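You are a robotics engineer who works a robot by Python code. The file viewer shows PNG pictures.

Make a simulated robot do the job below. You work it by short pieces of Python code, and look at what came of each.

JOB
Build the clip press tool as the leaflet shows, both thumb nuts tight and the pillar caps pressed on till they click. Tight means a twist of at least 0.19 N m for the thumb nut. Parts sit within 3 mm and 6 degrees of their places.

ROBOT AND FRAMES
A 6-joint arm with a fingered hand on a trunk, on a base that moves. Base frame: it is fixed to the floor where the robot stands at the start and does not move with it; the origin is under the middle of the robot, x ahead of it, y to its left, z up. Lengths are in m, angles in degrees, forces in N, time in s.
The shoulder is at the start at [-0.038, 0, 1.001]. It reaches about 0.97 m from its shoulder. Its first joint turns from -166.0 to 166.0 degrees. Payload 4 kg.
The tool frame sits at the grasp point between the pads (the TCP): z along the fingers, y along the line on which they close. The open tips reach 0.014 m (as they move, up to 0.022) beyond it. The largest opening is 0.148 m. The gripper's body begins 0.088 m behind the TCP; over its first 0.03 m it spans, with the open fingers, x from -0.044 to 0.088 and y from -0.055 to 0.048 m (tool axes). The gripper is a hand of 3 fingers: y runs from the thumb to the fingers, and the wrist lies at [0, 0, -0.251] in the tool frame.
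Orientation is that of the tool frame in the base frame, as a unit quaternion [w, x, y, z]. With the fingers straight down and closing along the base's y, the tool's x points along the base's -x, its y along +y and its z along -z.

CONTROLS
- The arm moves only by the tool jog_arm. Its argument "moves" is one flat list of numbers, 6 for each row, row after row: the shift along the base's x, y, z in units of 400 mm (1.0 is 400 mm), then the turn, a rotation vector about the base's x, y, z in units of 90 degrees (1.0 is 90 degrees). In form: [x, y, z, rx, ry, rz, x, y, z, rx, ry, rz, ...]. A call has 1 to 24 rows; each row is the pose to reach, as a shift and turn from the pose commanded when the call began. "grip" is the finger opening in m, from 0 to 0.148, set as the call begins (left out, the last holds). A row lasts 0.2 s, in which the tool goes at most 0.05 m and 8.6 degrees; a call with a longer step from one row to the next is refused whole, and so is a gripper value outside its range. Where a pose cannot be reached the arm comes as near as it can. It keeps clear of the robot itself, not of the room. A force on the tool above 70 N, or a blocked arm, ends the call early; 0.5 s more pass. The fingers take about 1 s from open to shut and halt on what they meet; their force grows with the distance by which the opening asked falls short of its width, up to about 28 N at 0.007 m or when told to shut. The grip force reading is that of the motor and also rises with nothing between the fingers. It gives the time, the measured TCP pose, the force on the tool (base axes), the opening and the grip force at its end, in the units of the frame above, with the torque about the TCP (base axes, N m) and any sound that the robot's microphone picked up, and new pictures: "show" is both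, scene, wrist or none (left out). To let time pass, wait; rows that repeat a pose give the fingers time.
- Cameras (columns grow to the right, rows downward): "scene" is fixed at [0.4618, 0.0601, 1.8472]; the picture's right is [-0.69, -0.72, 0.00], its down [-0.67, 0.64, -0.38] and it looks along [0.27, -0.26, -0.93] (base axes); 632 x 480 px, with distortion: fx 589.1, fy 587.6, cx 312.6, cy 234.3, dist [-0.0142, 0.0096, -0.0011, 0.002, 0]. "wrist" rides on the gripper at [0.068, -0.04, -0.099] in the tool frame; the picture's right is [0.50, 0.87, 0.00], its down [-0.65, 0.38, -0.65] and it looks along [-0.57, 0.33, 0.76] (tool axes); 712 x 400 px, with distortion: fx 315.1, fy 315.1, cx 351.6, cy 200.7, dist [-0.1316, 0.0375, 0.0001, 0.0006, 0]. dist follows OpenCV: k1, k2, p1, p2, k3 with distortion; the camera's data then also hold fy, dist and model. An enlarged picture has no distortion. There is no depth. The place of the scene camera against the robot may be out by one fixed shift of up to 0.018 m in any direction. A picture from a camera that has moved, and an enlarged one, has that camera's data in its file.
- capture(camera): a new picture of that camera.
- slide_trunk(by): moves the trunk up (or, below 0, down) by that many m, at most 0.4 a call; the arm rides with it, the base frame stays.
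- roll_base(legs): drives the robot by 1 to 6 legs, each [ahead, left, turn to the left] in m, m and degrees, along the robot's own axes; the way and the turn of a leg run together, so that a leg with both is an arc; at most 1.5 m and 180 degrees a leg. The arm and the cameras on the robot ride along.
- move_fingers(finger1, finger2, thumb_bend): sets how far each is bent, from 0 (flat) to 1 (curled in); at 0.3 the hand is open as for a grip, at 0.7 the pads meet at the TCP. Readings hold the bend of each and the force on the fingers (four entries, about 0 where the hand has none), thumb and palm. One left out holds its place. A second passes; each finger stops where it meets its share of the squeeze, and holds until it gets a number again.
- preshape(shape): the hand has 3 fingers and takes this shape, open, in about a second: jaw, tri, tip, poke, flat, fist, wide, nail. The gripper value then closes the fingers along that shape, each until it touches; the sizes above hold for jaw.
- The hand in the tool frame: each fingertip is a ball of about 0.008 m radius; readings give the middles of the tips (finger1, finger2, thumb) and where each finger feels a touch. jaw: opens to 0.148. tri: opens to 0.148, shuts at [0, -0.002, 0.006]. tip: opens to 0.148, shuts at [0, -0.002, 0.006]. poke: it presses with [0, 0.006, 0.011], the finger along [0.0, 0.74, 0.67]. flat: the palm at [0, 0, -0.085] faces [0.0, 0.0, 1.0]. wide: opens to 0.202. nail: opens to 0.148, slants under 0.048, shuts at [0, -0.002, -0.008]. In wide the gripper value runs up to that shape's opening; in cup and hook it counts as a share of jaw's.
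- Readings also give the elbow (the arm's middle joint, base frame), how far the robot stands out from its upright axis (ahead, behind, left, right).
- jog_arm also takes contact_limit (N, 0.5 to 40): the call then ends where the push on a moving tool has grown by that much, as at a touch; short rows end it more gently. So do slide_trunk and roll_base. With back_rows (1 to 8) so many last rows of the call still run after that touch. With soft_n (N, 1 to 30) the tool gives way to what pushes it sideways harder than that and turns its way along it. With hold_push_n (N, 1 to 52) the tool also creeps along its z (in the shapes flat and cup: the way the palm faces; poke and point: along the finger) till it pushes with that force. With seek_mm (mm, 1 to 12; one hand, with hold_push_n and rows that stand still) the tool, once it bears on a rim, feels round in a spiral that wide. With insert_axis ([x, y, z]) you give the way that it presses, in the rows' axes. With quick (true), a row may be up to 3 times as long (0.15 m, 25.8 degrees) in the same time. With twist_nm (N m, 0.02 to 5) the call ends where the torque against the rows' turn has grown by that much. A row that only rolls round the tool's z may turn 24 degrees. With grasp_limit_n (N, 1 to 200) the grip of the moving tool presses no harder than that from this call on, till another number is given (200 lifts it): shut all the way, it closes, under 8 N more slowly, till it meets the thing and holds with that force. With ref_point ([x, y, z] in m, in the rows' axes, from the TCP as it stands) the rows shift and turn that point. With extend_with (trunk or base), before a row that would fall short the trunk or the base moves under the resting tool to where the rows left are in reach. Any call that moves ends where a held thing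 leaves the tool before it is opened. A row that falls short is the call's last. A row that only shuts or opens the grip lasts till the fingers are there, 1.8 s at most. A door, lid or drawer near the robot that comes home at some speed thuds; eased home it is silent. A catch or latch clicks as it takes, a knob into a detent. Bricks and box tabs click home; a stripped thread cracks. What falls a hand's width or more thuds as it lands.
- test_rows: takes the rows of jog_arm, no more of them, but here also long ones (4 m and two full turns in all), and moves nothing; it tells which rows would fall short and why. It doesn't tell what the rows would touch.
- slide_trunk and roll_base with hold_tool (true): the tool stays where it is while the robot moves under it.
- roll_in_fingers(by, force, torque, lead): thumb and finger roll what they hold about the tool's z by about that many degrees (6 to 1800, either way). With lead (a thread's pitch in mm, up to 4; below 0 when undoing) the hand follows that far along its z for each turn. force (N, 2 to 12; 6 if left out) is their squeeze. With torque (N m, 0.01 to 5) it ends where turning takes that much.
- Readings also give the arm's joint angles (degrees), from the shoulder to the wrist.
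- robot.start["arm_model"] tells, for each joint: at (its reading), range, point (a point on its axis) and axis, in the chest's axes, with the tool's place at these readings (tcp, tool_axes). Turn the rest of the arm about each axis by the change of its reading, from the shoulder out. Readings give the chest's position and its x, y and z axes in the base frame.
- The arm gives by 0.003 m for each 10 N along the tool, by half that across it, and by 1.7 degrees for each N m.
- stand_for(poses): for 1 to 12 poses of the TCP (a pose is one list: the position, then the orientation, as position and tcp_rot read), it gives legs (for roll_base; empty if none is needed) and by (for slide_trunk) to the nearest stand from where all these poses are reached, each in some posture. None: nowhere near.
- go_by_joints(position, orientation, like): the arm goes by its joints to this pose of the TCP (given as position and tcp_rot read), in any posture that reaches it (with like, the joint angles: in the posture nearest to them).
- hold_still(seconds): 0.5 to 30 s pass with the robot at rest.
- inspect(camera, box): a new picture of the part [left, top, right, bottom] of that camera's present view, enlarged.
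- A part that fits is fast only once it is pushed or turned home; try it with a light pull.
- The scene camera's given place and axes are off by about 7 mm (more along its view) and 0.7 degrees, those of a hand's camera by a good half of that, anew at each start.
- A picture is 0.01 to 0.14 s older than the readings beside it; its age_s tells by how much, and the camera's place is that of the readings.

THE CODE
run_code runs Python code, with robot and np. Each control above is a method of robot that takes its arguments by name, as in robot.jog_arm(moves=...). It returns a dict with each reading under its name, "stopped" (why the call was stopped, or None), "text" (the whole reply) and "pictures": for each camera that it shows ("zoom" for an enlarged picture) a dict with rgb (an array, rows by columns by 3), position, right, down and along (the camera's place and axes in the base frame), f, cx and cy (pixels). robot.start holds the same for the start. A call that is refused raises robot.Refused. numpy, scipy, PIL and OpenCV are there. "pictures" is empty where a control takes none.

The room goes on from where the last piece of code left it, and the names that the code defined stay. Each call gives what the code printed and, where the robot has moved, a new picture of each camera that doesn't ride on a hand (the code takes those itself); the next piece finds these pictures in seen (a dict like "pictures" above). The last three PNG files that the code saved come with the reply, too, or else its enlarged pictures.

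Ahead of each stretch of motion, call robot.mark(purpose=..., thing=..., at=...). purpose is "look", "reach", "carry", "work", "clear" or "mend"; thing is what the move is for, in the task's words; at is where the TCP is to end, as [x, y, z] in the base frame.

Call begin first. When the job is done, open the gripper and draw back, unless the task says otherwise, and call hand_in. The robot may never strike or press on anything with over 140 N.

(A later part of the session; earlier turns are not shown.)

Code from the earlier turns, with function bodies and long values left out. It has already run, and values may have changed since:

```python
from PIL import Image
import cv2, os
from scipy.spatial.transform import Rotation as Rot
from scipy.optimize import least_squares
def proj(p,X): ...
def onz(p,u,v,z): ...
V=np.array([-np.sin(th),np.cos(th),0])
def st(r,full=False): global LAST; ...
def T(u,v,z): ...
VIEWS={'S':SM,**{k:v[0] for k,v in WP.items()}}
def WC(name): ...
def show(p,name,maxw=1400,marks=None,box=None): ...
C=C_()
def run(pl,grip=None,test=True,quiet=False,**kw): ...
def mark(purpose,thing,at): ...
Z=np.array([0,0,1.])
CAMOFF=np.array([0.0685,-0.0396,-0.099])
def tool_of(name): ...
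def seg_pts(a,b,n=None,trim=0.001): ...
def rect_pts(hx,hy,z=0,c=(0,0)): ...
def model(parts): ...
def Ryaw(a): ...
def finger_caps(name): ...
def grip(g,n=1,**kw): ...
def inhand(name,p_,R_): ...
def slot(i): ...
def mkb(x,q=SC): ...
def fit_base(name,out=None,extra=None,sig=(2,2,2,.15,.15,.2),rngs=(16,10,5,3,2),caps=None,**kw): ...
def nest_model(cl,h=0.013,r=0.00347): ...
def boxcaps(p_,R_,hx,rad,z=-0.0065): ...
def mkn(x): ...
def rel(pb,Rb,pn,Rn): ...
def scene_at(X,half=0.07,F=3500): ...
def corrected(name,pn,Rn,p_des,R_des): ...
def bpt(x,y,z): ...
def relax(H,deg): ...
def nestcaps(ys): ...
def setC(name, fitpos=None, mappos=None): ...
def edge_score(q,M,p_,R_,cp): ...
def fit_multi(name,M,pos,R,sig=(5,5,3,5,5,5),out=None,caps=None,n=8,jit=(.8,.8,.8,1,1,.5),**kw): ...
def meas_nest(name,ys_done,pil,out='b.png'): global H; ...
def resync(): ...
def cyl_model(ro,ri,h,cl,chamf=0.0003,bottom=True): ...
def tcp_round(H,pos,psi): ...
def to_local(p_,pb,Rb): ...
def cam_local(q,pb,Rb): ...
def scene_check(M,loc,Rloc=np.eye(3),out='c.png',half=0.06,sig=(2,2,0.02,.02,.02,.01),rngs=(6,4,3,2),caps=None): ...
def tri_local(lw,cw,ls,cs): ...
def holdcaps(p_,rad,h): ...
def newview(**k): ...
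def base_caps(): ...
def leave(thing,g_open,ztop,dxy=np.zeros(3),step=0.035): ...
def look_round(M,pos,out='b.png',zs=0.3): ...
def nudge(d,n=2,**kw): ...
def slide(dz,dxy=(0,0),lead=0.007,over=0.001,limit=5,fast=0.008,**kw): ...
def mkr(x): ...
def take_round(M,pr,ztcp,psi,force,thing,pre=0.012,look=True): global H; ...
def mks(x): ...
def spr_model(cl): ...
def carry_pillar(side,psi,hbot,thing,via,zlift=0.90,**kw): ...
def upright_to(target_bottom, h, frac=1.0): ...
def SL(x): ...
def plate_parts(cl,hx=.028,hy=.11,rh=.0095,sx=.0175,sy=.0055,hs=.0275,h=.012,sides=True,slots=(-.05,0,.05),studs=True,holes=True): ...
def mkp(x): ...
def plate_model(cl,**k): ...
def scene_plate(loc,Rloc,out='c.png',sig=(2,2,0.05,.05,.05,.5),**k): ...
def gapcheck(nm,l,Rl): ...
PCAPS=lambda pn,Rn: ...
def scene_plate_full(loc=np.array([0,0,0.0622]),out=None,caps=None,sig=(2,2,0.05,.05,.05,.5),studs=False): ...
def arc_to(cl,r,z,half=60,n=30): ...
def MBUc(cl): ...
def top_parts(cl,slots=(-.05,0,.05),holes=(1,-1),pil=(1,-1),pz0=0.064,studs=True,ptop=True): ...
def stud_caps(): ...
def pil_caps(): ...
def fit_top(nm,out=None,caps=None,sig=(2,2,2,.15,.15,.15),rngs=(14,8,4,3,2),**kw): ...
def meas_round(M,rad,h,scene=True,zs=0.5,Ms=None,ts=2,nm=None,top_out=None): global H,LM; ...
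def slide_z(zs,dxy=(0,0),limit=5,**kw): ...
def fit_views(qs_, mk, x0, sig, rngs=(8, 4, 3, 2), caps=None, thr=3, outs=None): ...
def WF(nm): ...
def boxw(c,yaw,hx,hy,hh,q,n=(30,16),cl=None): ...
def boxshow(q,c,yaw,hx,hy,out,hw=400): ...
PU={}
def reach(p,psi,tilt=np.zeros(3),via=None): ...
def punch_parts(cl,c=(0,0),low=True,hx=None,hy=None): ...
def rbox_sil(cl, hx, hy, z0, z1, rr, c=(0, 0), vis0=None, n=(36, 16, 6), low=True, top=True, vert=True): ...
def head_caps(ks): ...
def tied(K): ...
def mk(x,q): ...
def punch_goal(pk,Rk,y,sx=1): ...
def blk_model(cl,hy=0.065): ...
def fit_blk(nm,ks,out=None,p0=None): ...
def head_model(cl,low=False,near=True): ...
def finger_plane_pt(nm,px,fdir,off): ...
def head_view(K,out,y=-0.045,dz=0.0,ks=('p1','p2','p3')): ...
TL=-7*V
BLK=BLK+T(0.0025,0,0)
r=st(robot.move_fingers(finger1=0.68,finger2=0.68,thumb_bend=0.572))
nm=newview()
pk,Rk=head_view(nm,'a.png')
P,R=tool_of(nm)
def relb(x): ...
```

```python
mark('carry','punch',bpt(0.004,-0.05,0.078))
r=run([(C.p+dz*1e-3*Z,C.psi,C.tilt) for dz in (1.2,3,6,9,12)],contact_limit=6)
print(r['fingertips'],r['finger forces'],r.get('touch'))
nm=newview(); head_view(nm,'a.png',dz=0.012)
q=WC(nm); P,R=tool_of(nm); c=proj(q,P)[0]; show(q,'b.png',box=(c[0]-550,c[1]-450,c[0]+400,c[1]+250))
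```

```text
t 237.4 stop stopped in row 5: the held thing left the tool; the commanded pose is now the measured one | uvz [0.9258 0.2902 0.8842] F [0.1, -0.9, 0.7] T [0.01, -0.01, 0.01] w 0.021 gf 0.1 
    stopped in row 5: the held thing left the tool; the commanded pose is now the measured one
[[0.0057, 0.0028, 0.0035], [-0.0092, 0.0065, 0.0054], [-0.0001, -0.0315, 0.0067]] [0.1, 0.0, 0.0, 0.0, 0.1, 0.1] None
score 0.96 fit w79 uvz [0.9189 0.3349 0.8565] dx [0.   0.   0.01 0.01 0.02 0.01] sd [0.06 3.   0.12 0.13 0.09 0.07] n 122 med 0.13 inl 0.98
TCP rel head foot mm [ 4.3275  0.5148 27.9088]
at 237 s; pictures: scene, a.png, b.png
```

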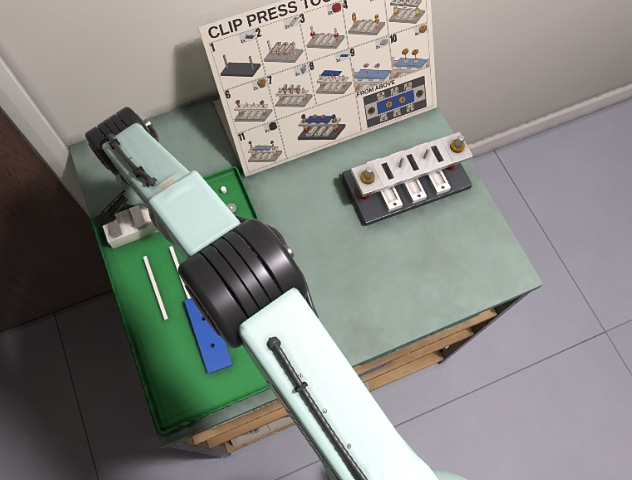

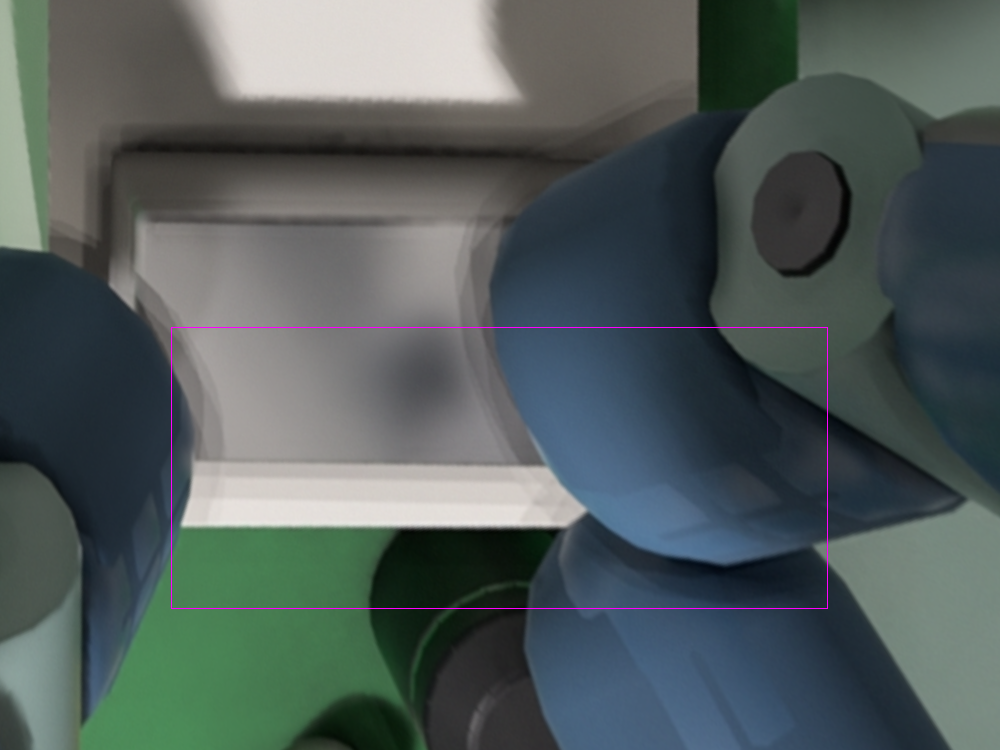

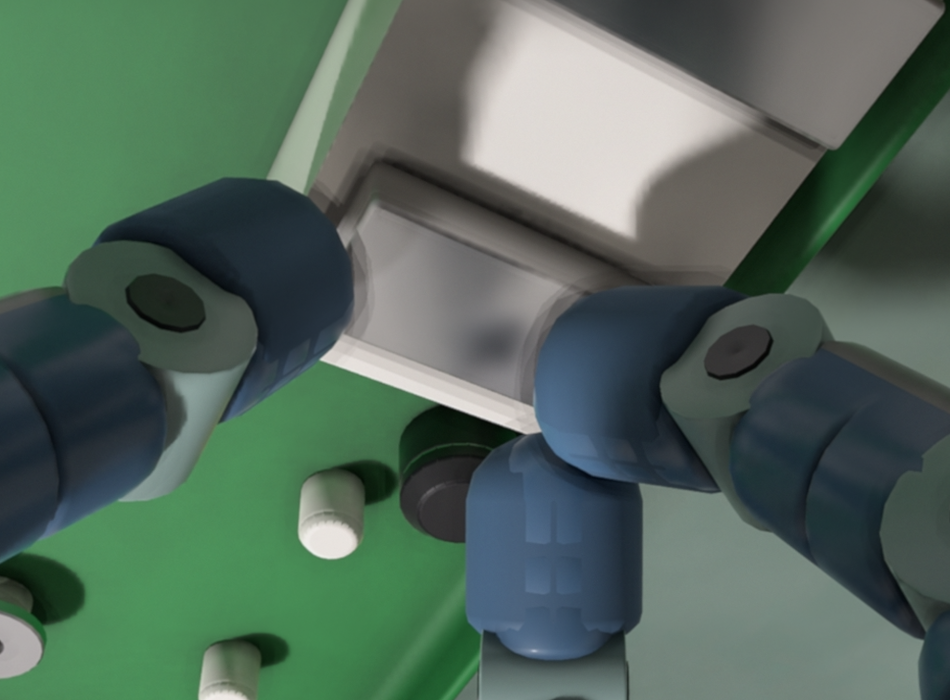

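```python
resync()
g=C.p+Rk@np.array([-0.003,-0.0052,-0.017]); mark('mend','punch',g-0.007*Z)
a=C.p.copy(); t0=C.tilt.copy()
r=run([(a+(g-a)*0.05,-89.7,t0*0.75)],grip=0.048); print(r['shape'],r['fingertips'])
assert r['fingertips'][0][2]<-0.005
r=run([(a+(g-a)*f,-89.7,t0*k) for f,k in ((0.35,0.4),(0.75,0.1),(1,0))],contact_limit=3); print(r['fingertips'])
nm=newview(); pk,Rk=head_view(nm,'a.png'); P,R=tool_of(nm); print('tips',relb(r['fingertips'])); show(WC(nm),'b.png')
```

```text
t 238.1 stop None | uvz [0.9257 0.29   0.8837] F [-0.6, 0.3, -0.6] T [0.0, 0.02, 0.04] w 0.0545 gf 0.1 
    read-cmd mm [-0.0008  0.0956  0.3496] psi -89.83 -89.7 tilt [-0.0968 -5.0543] j [-14.3, 60.9, 0.0, 52.5, -3.1, 56.2, 15.7] chest z 1.1559
nail [[0.0247, 0.0147, -0.0092], [-0.0267, 0.0156, -0.0074], [-0.0001, -0.0319, -0.0056]]
t 239.4 stop None | uvz [0.9216 0.285  0.868 ] F [0.2, -0.3, -0.8] T [0.01, -0.02, 0.03] w 0.0488 gf 0.1 
    read-cmd mm [-1.2086  0.0383  0.7919] psi -89.81 -89.7 tilt [ 0.1257 -0.2232] j [-13.4, 66.4, 0.0, 43.5, -1.4, 64.4, 13.9] chest z 1.1559
[[0.0282, 0.016, -0.008], [-0.0281, 0.0161, -0.0084], [-0.0003, -0.0319, -0.0081]]
score 0.95 fit w80 uvz [0.9181 0.3348 0.857 ] dx [-0.01  0.03  0.03  0.    0.01  0.02] sd [0.04 0.21 0.14 0.15 0.07 0.06] n 134 med 0.12 inl 0.97
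TCP rel head foot mm [ 1.2959 -5.7437 11.3128]
tips [[ 17.5  22.3  19.5]
 [ 17.2 -34.   19.7]
 [-30.6  -5.8  19.3]]
at 239 s; pictures: scene, a.png, b.png
```

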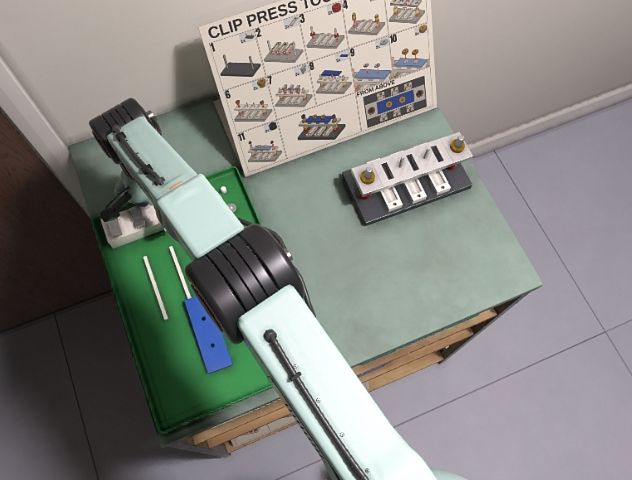

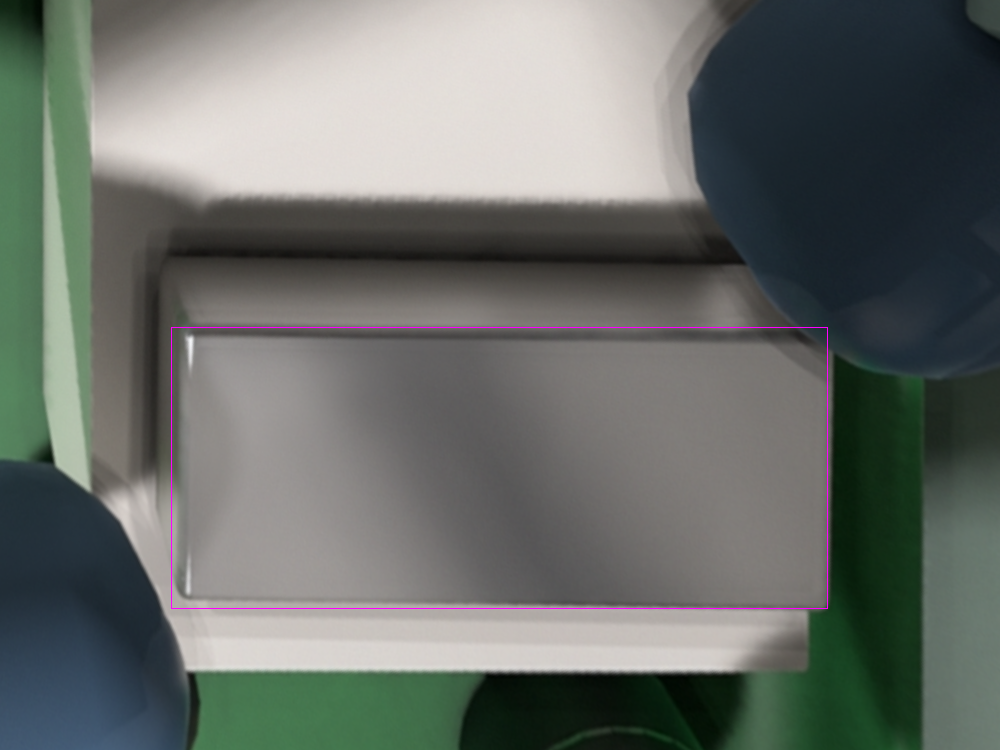

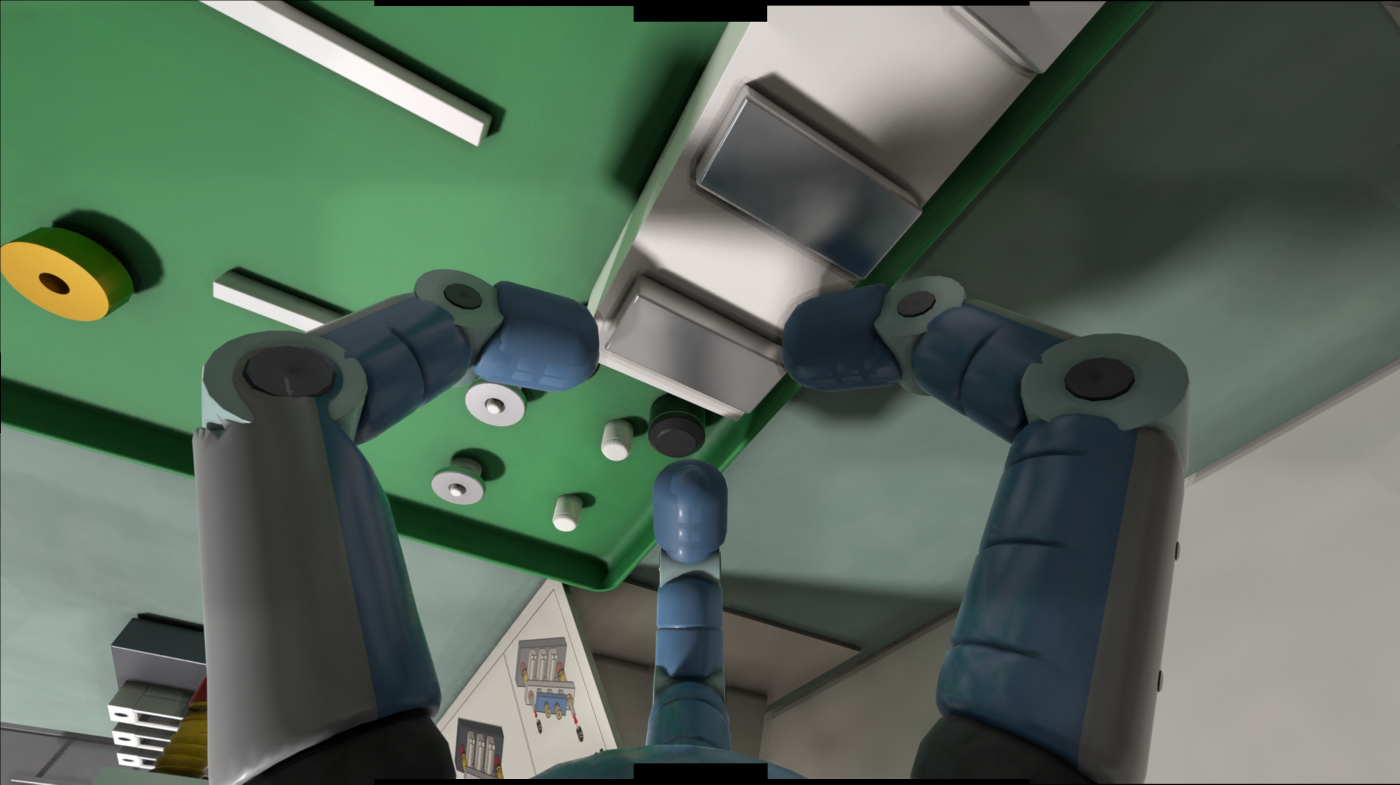

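```python
mark('reach','punch',C.p-0.009*Z)
r=run([(C.p+T(0.0003,0.0007,-dz*1e-3),C.psi,C.tilt) for dz in (3,5.5,7,8,9,10)],contact_limit=2)
nm=newview(); pk,Rk=head_view(nm,'a.png'); P,R=tool_of(nm); print('tips',relb(r['fingertips']),r['finger forces'],r.get('touch'))
if r.get('touch'): print('touch',[relb(t) if t else None for t in r['touch']])
```

```text
t 241.0 stop None | uvz [0.9222 0.2855 0.8573] F [0.3, -0.1, 0.6] T [0.04, -0.04, -0.04] w 0.0488 gf 0.1 
    read-cmd mm [-0.9691 -0.1241  0.0919] psi -89.81 -89.7 tilt [ 0.1257 -0.2232] j [-13.4, 67.6, 0.0, 42.7, -1.4, 64.0, 14.0] chest z 1.1559
score 0.91 fit w81 uvz [0.9205 0.3336 0.856 ] dx [ 0.01 -0.18  0.    0.01  0.02  0.02] sd [0.04 0.8  0.12 0.14 0.07 0.06] n 114 med 0.17 inl 0.96
TCP rel head foot mm [ 2.2434 -2.3005  1.336 ]
tips [[ 18.2  25.4   9.4]
 [ 18.1 -30.6   9.7]
 [-29.7  -2.4   9.3]] [1.3, 0.1, 0.1, 0.0, 0.0, 0.0] [[0.041, 0.0178, -0.0069], None, None]
touch [array([20.3, 38.5,  8.5]), None, None]
at 241 s; pictures: scene, a.png
```

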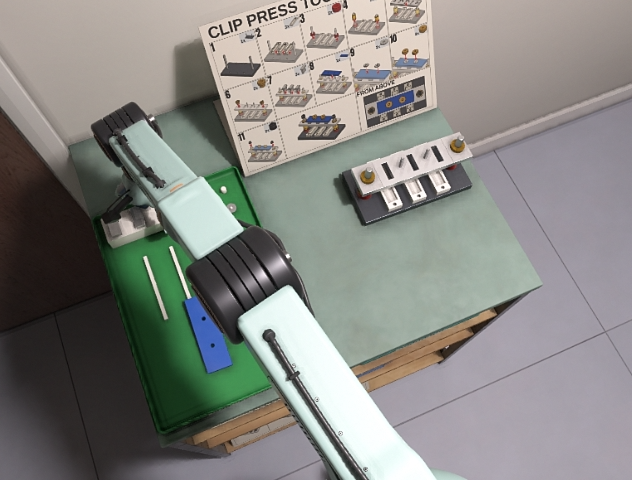

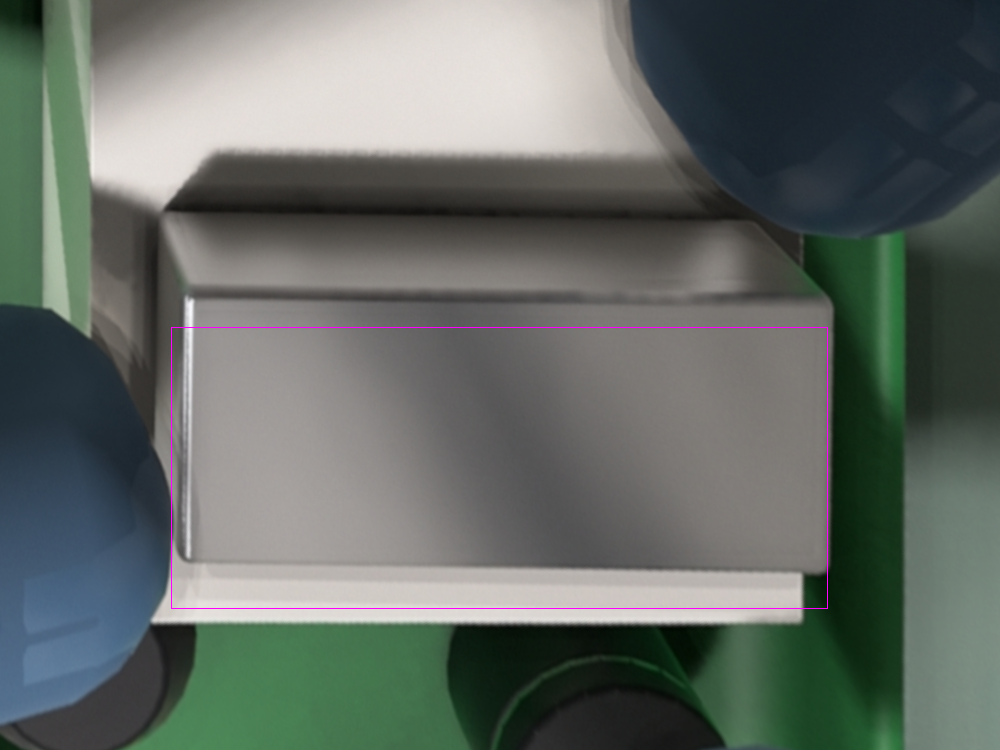

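```python
r=grip(0.0,grasp_limit_n=12); print([l for l in r['text'].split('\n') if 'mean' in l])
nm=newview(); pk,Rk=head_view(nm,'a.png'); P,R=tool_of(nm); print('tips',relb(r['fingertips']),r['finger forces'],r.get('touch'))
if r.get('touch'): print('touch',[relb(t) if t else None for t in r['touch']]); print('touch-tip',[(np.array(t)-c_)*1000 if t else None for t,c_ in zip(r['touch'],r['fingertips'])])
q=WC(nm); c=proj(q,P)[0]; show(q,'b.png',box=(c[0]-550,c[1]-450,c[0]+400,c[1]+300))
```

```text
t 243.4 stop None | uvz [0.9223 0.2858 0.857 ] F [-0.2, -0.3, 0.7] T [0.03, -0.03, -0.01] w 0.0352 gf 10.1 
    tips [[0.0204, 0.0109, -0.0091], [-0.0125, 0.0048, -0.0087], [0.0007, -0.0295, -0.0078]] ff [8.0, 7.1, 0.0, 0.1, 5.2] touch [[0.0134, 0.0122, -0.0029], [-0.0052, 0.0067, -0.0014], [0.0002, -0.0234, -0.0078]]
['mean force: [-0.06, 0.12, 0.4]']
score 0.94 fit w82 uvz [0.9204 0.3333 0.8561] dx [ 0.   -0.    0.02  0.    0.03  0.02] sd [0.05 3.   0.13 0.14 0.08 0.06] n 108 med 0.18 inl 0.94
TCP rel head foot mm [ 2.3435 -1.724   0.9783]
tips [[ 13.4  18.5  10.2]
 [  7.  -14.3   9.6]
 [-27.2  -0.8   8.6]] [8.0, 7.1, 0.0, 0.1, 5.2, 0.1] [[0.0134, 0.0122, -0.0029], [-0.0052, 0.0067, -0.0014], [0.0002, -0.0234, -0.0078]]
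touch [array([14.6, 11.6,  4. ]), array([ 9. , -7. ,  2.4]), array([-21.1,  -1.4,   8.7])]
touch-tip [array([-7. ,  1.3,  6.2]), array([7.3, 1.9, 7.3]), array([-0.5,  6.1,  0. ])]
at 243 s; pictures: scene, a.png, b.png
```

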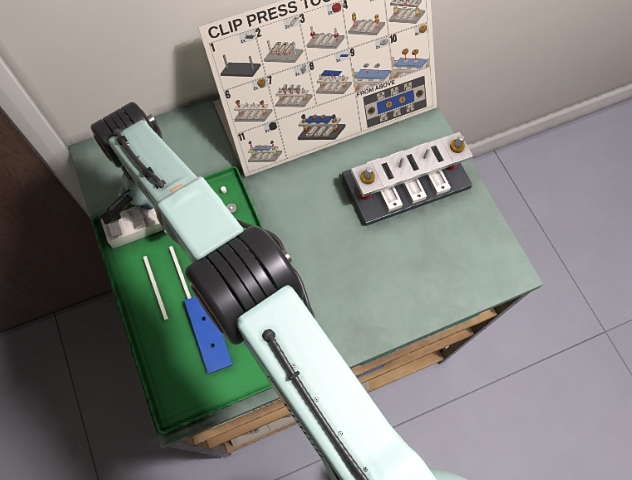

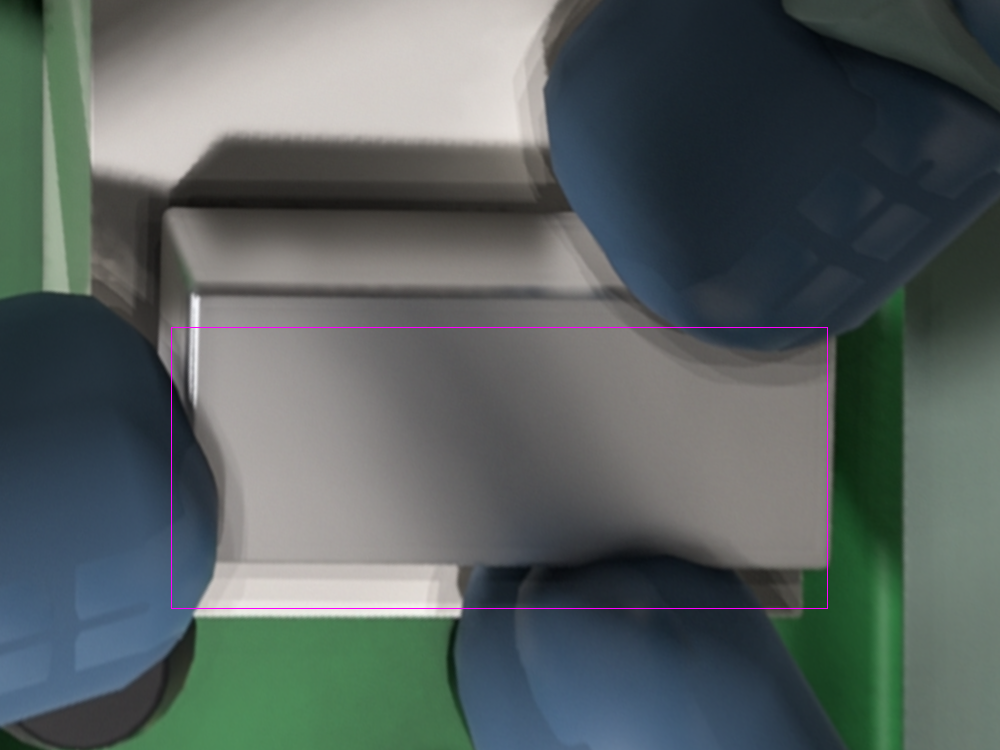

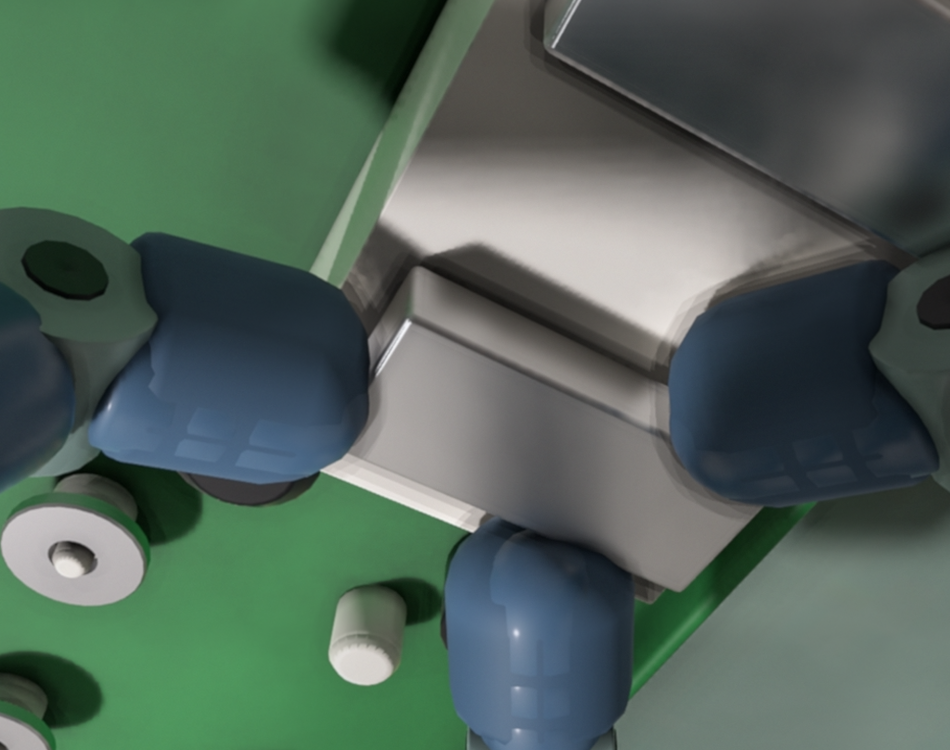

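```python
mark('carry','punch',bpt(0.002,-0.055,0.065))
r=run([(C.p+dz*1e-3*Z,C.psi,C.tilt) for dz in (1.2,3,6,9,12)],contact_limit=8)
print(r['fingertips'],r['finger forces'],r.get('touch'))
nm=newview(); head_view(nm,'a.png',dz=0.012)
q=WC(nm); P,R=tool_of(nm); c=proj(q,P)[0]; show(q,'b.png',box=(c[0]-550,c[1]-450,c[0]+400,c[1]+300))
```

```text
t 244.9 stop None | uvz [0.9226 0.2857 0.8689] F [0.0, -1.5, -1.2] T [0.02, 0.02, -0.02] w 0.0348 gf 11.8 
    read-cmd mm [-0.5975  0.0238 -0.3081] psi -89.81 -89.7 tilt [ 0.0308 -0.159 ] j [-13.5, 66.4, 0.0, 43.1, -1.5, 64.8, 14.0] chest z 1.1559
[[0.0197, 0.0104, -0.0096], [-0.0125, 0.0048, -0.0087], [-0.0004, -0.0281, -0.0087]] [9.6, 10.0, 0.0, 0.0, 4.0, 0.0] [[0.0127, 0.0128, -0.0016], [-0.005, 0.007, -0.0017], [-0.0004, -0.0218, -0.0092]]
score 0.84 fit w83 uvz [0.92   0.333  0.8565] dx [-0.    0.    0.04 -0.01  0.03  0.03] sd [0.05 3.   0.14 0.15 0.08 0.06] n 126 med 0.2 inl 0.9
TCP rel head foot mm [ 2.1606 -2.6263 13.2544]
at 245 s; pictures: scene, a.png, b.png
```

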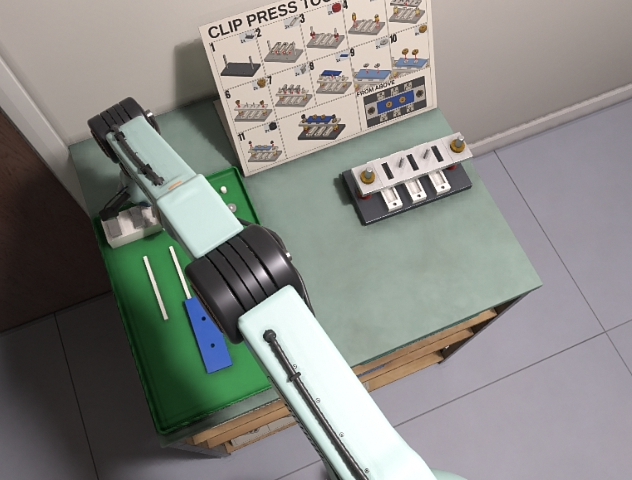

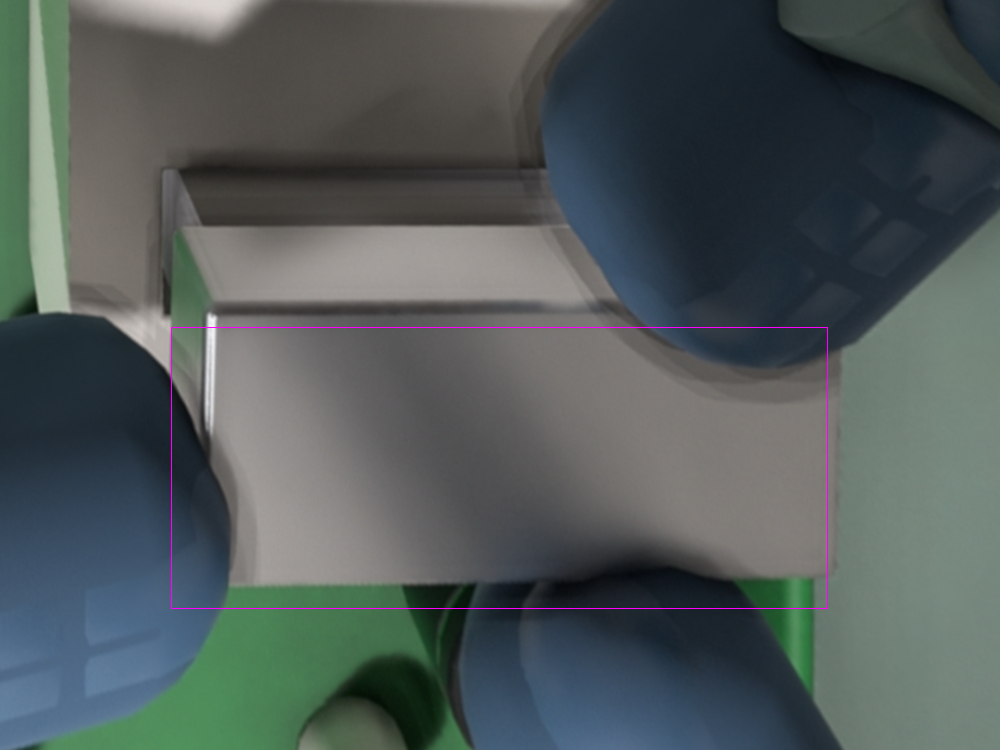

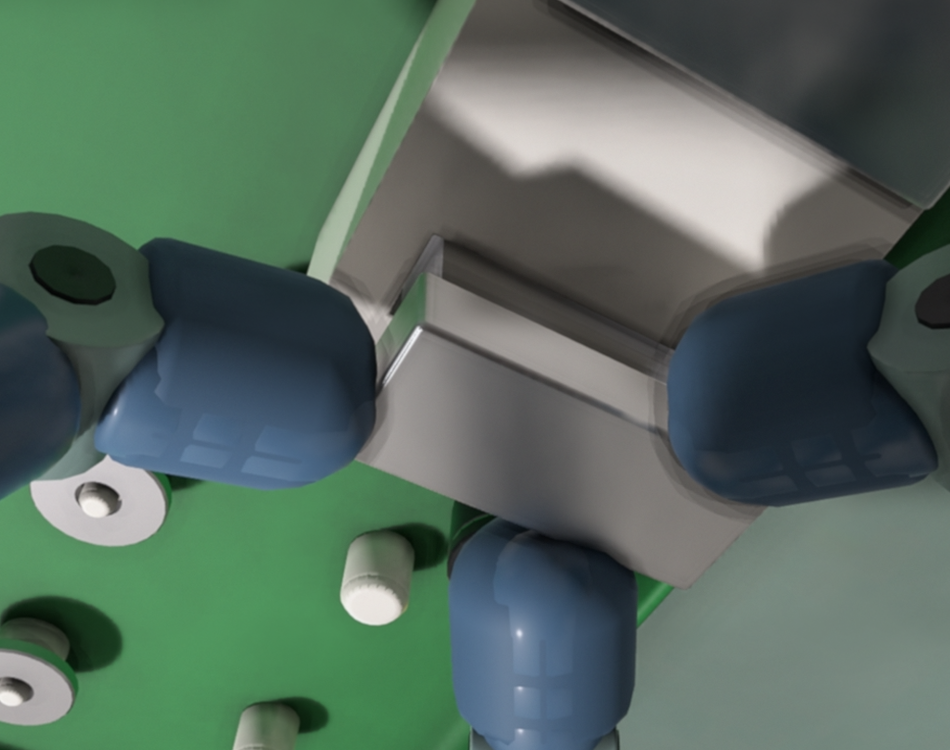

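```python
r=run([(C.p+dz*1e-3*Z,C.psi,C.tilt) for dz in (3,8,13,18,23,27)],contact_limit=8)
print(r['fingertips'],r['finger forces'],r.get('touch'))
nm=newview(); q=WC(nm); P,R=tool_of(nm); c=proj(q,P)[0]; show(q,'b.png',box=(c[0]-550,c[1]-500,c[0]+400,c[1]+300))
im=q['rgb'][int(c[1]-400):int(c[1]+100),int(c[0]-330):int(c[0]+270)]; Image.fromarray(cv2.resize(np.clip(im.astype(float)*1.4,0,255).astype(np.uint8),None,fx=2,fy=2,interpolation=cv2.INTER_CUBIC)).save('a.png'); print(c)
```

```text
t 246.6 stop None | uvz [0.9215 0.2876 0.8962] F [-0.4, 0.1, -0.2] T [0.01, 0.0, 0.0] w 0.0348 gf 11.2 
    read-cmd mm [-1.6896  1.957  -0.0081] psi -89.81 -89.7 tilt [ 0.1257 -0.2232] j [-13.6, 63.9, 0.0, 43.7, -1.4, 66.6, 14.1] chest z 1.1559
[[0.0201, 0.011, -0.0085], [-0.0116, 0.0062, -0.0082], [-0.0004, -0.0281, -0.0087]] [10.7, 11.4, 0.0, 0.2, 3.0, 0.1] [[0.0135, 0.0125, -0.002], [-0.0042, 0.0071, -0.002], [0.0006, -0.0215, -0.0083]]
[1584.6895  878.782 ]
at 247 s; pictures: scene, b.png, a.png
```

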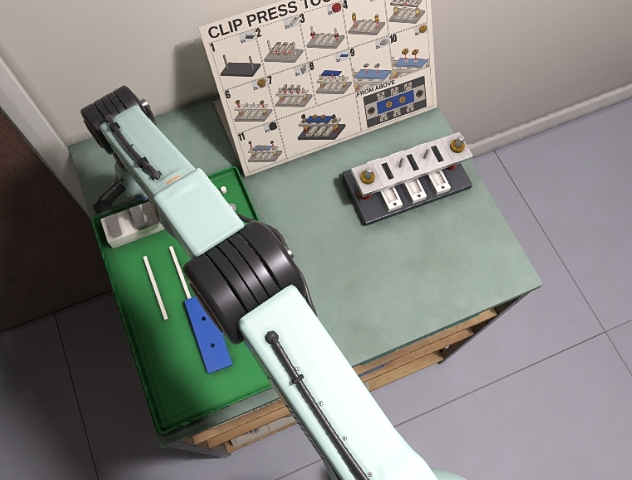

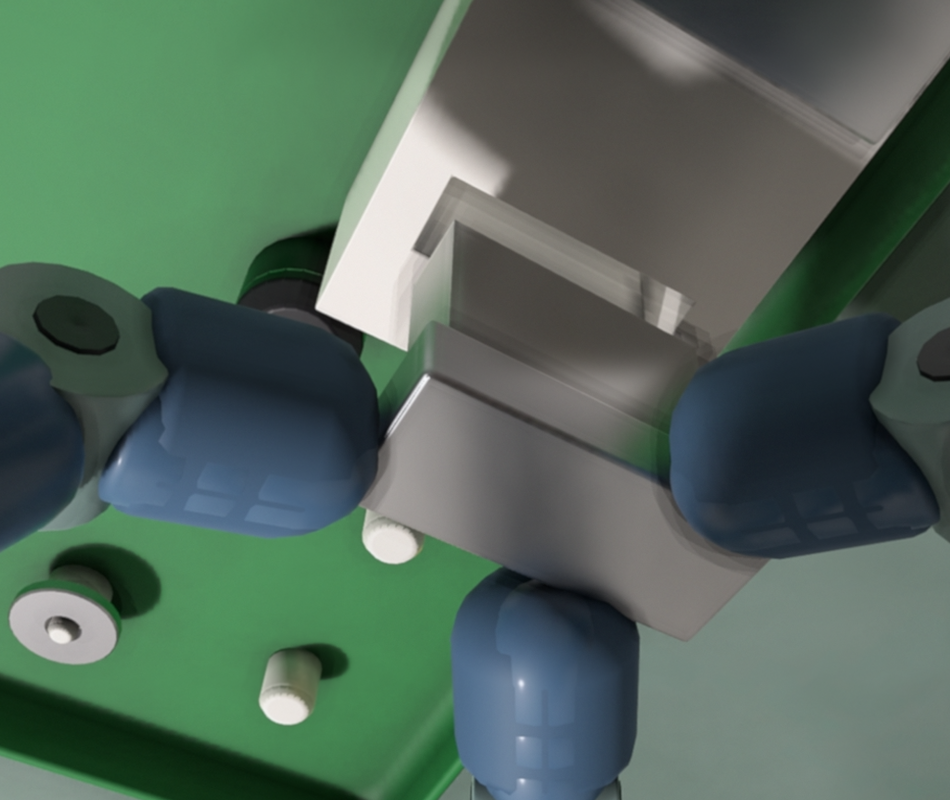

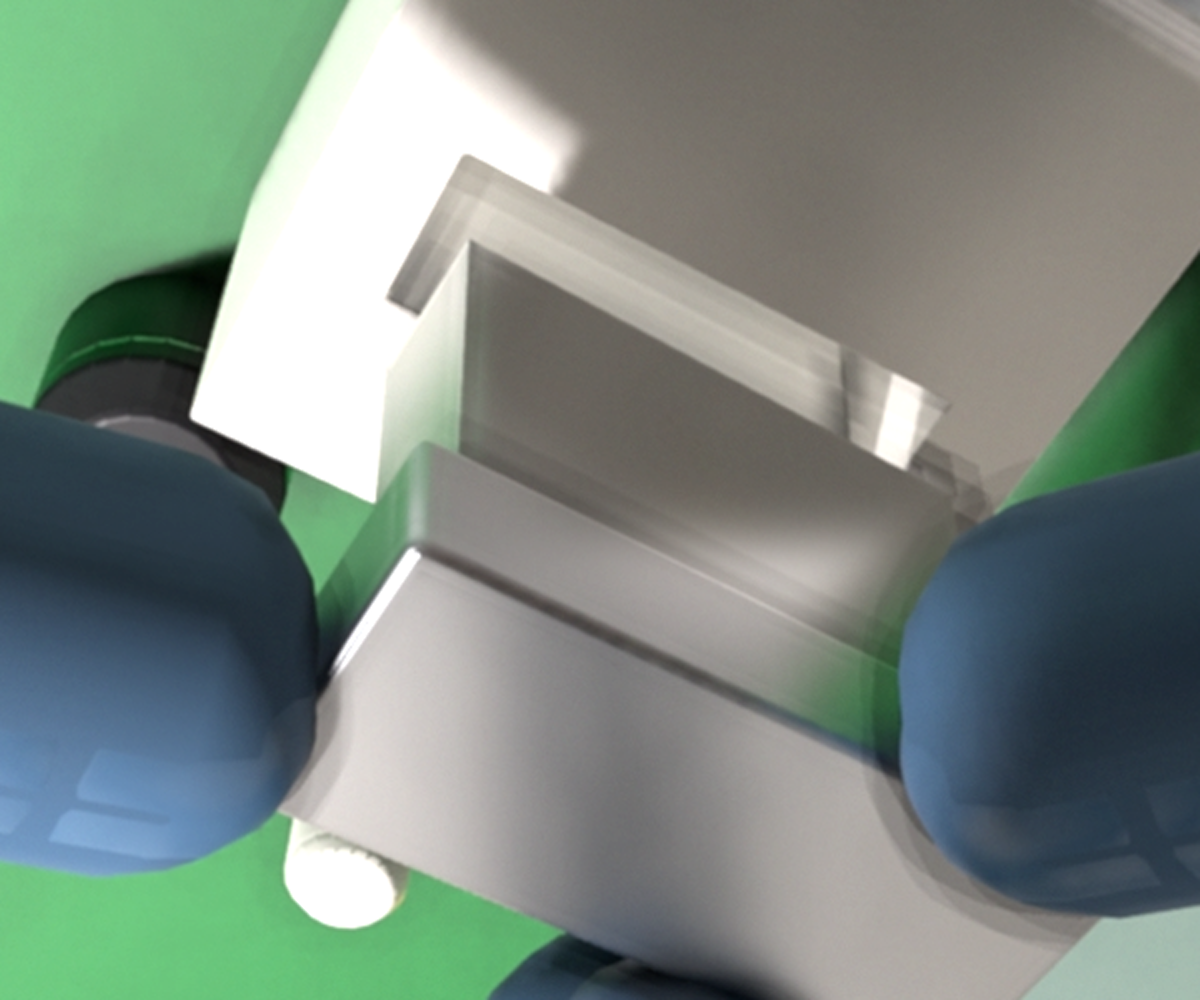

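```python
PB_=dict(bx=0.017,by=0.005,L=0.038,hh=0.008)
def punch_model(cl,bx,by,L,hh,hx=0.021,hy=0.009,e=0.00025):
    sx=np.sign(cl[0]); sy=np.sign(cl[1]); X,Y=hx-e,hy-e; parts=[]
    # head: far top edges (outline), near lower edges
    parts.append(seg_pts((-X,-sy*Y,-e),(X,-sy*Y,-e),40,trim=0.0015)); parts.append(seg_pts((-sx*X,-Y,-e),(-sx*X,Y,-e),18,trim=0.0015))
    parts.append(seg_pts((-X,sy*Y,-hh+e),(X,sy*Y,-hh+e),40,trim=0.0015)); parts.append(seg_pts((sx*X,-Y,-hh+e),(sx*X,Y,-hh+e),18,trim=0.0015))
    # blade: near bottom edges, near corner, outline edges (the parts not hidden by the head)
    parts.append(seg_pts((-bx,sy*by,-L),(bx,sy*by,-L),40)); parts.append(seg_pts((sx*bx,-by,-L),(sx*bx,by,-L),14))
    parts.append(seg_pts((sx*bx,sy*by,-L),(sx*bx,sy*by,-0.018),22)); parts.append(seg_pts((sx*bx,-sy*by,-L),(sx*bx,-sy*by,-0.027),12)); parts.append(seg_pts((-sx*bx,sy*by,-L),(-sx*bx,sy*by,-0.02),16))
    return model(parts)
o=np.array([int(c[0]-330),int(c[1]-400)]); ob=np.array([int(c[0]-550),int(c[1]-500)])
obs=np.array([o+np.array(p)/2 for p in [(471,240),(386,372),(428,441),(418,548),(277,812)]]+[ob+np.array([688,640])])
p0_=P+R@np.array([0.004,-0.001,-0.008])
def pz(x): return p0_+T(*x[:3])*1e-3,Rot.from_rotvec(T(*x[3:6]),degrees=True).as_matrix()@Ryaw(0)
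def f(x):
    p_,R_=pz(x); L=x[6]*1e-3
    X=np.array([(-.017,.005,-L),(-.017,-.005,-L),(-.0207,.0087,-.008),(-.0206,.0086,0),(-.0207,-.0087,-0.0002),(.0207,-.0087,-0.0002)])
    return (proj(q,p_+X@R_.T)-obs).ravel()
s_=least_squares(f,[0,0,0,0,0,0,38]); print(s_.x.round(2),s_.fun.round(1))
q=WF(nm); cl_=Ryaw(0).T@(q['position']-p0_)
def mk(x,q):
    p_,R_=pz(x); M=punch_model(cl_,x[7]*1e-3,x[8]*1e-3,x[6]*1e-3,x[9]*1e-3); return p_+M[0]@R_.T,M[1]@R_.T
x=fit_views([q],mk,np.r_[s_.x,17,5,8],[2,2,2,3,3,3,2,.4,.3,.3],rngs=(5,3,2,2),caps=[[(a,b,r_*0.8) for a,b,r_ in finger_caps(nm)]],outs=['a.png'])
pn,Rn=pz(x); H=inhand(nm,pn,Rn)
```

```text
[ 2.03 -0.81 -2.44 -2.78  2.25 -0.74 41.2 ] [-2.6  0.6  2.  -0.5  0.1  6.7  3.8 -0.7 -6.8 -5.4  3.4 -0.9]
param [ 1.61 -0.49 -1.29 -1.74  2.35 -1.71 39.85 17.21  5.12  8.01] sd [0.29 0.4  0.5  0.89 0.4  0.28 1.08 0.19 0.11 0.28] inl [0.82]
in hand mm [ 3.5032  0.6062 -6.7093] axis z in tool [1.8182 2.5757] yaw 91.96
at 247 s; pictures: a.png
```

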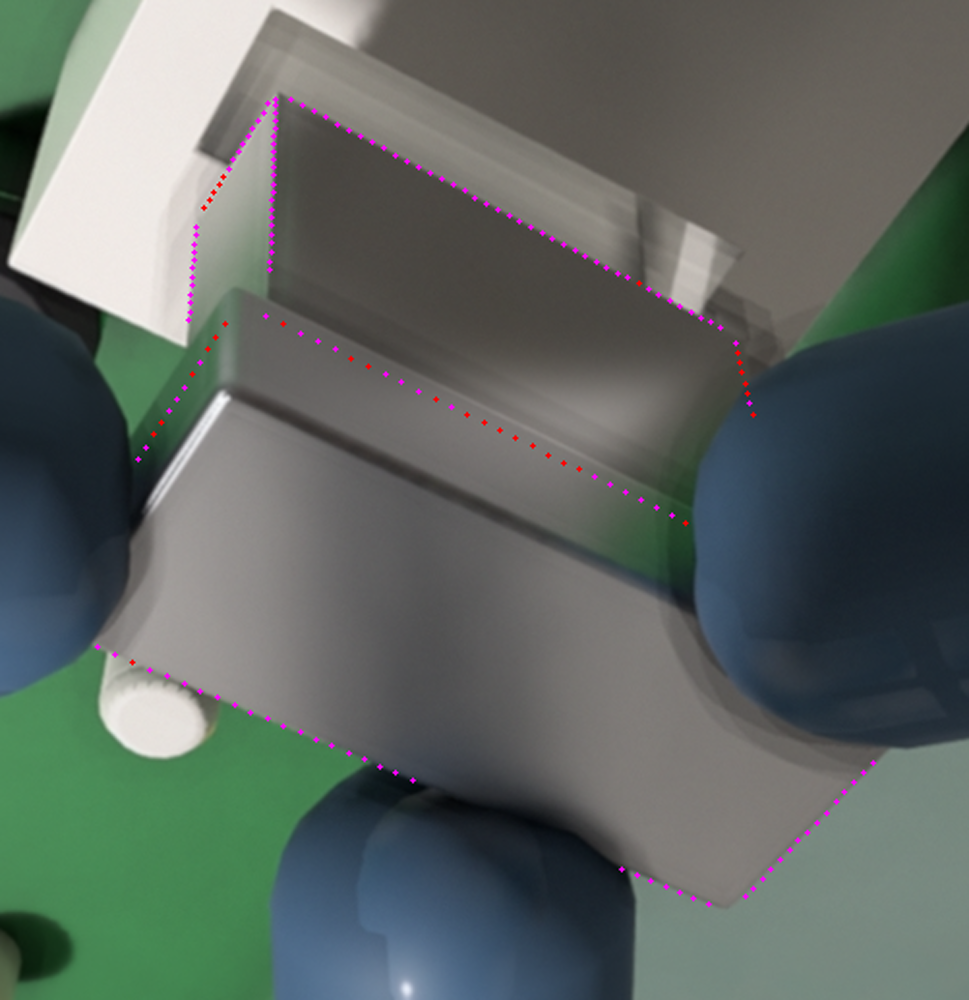

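```python
def f(x):
    p_,R_=pz(x); L=x[6]*1e-3; hh=x[7]*1e-3; bx=x[8]*1e-3; by=x[9]*1e-3
    X=np.array([(-bx,by,-L),(-bx,-by,-L),(-.0207,.0087,-hh),(-.0206,.0086,0),(-.0207,-.0087,-0.0002),(.0207,-.0087,-0.0002)])
    return np.r_[(proj(q,p_+X@R_.T)-obs).ravel(),(x[6]-39)/1,(x[7]-9)/.3,(x[8]-17)/.3,(x[9]-5)/.2]
s_=least_squares(f,[0,0,0,0,0,0,38,9,17,5]); print(s_.x.round(2),s_.fun.round(1))
def mk(x,q):
    p_,R_=pz(x); M=punch_model(cl_,x[8]*1e-3,x[9]*1e-3,x[6]*1e-3,x[7]*1e-3,hx=x[10]*1e-3); return p_+M[0]@R_.T,M[1]@R_.T
x=fit_views([q],mk,np.r_[s_.x,21],[2,2,2,3,3,3,1,.4,.4,.3,.5],rngs=(7,5,3,2,2),caps=[[(a,b,r_*0.8) for a,b,r_ in finger_caps(nm)]],outs=['a.png'])
pn,Rn=pz(x); H=inhand(nm,pn,Rn)
# pocket size
def mkp(y,q):
    c_=pk+Rk@np.array([y[0]*1e-3,-0.045+y[1]*1e-3,0]); M=model(rect_pts(y[2]*1e-3,y[3]*1e-3)[0:2]); return c_+M[0]@Rk.T,M[1]@Rk.T
pk,Rk=fit_blk(nm,['p1','p2'])
for px in [(467,155),(388,299),(951,404)]:
    X=onz(q,*(o+np.array(px)/2),pk[2]); print((Rk.T@(X-pk)-np.array([0,-0.045,0]))*1000)
```

```text
[ 2.47 -1.79 -3.53 -2.82  1.93 -0.37 42.16  9.71 17.2   5.25] [-1.9 -0.2  1.9  1.1  0.2  1.5  3.1  2.3 -5.4 -3.8  2.2 -1.1  3.2  2.4  0.7  1.2]
param [ 1.73 -1.1  -2.21 -2.88  1.81 -1.37 41.57  9.98 17.1   5.29 21.36] sd [0.35 0.59 0.69 0.74 0.4  0.27 0.86 0.31 0.18 0.11 0.16] inl [0.87]
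in hand mm [ 2.891   0.7214 -5.7904] axis z in tool [2.9714 2.0555] yaw 91.62
score 0.9 fit w84 uvz [0.9186 0.3335 0.857 ] dx [-0.01  0.02  0.02 -0.01  0.    0.01] sd [0.05 0.15 0.14 0.13 0.07 0.05] n 190 med 0.17 inl 0.95
[-17.3706   6.5027  -0.0379]
[-17.3547  -4.6799  -0.0464]
[17.7509  6.6492 -0.0198]
at 247 s; pictures: a.png
```

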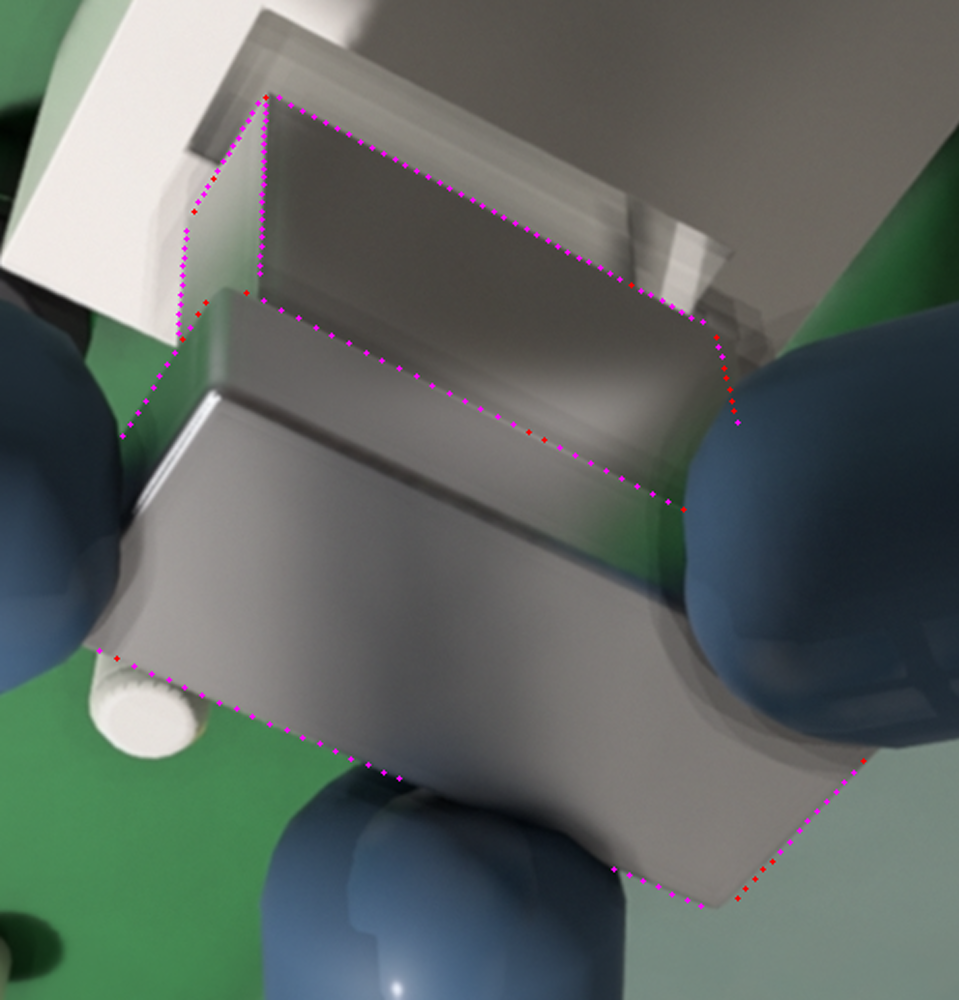

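```python
def rect_tool(K,zt,out,scale=1.3,x0=-0.034,x1=0.030,y0=-0.014,y1=0.040):
    q=WC(K); P,R=tool_of(K); gx,gy=np.meshgrid(np.arange(x0,x1,0.00005),np.arange(y1,y0,-0.00005))
    X=P+np.stack([gy.ravel(),gx.ravel(),zt+0*gx.ravel()],1)@R.T; px=proj(q,X).astype(np.float32)
    im=cv2.remap(q['rgb'],px[:,0].reshape(gx.shape),px[:,1].reshape(gx.shape),cv2.INTER_CUBIC); im=np.clip(im.astype(float)*scale,0,255).astype(np.uint8)
    if out: Image.fromarray(im).save(out)
    return im
print(list(VIEWS))
rect_tool('w81',-0.0077,'a.png'); rect_tool('w84',-0.0077,'b.png'); rect_tool('w83',-0.0077,'c.png'); print(CAMOFF)
```

```text
['S', 'w0', 'w1', 'w1b', 'w2', 'w3', 'w4', 'w10', 'w39', 'w44', 'w65', 'w81', 'w82', 'w83', 'w84']
[ 0.0685 -0.0396 -0.099 ]
at 247 s; pictures: a.png, b.png, c.png
```

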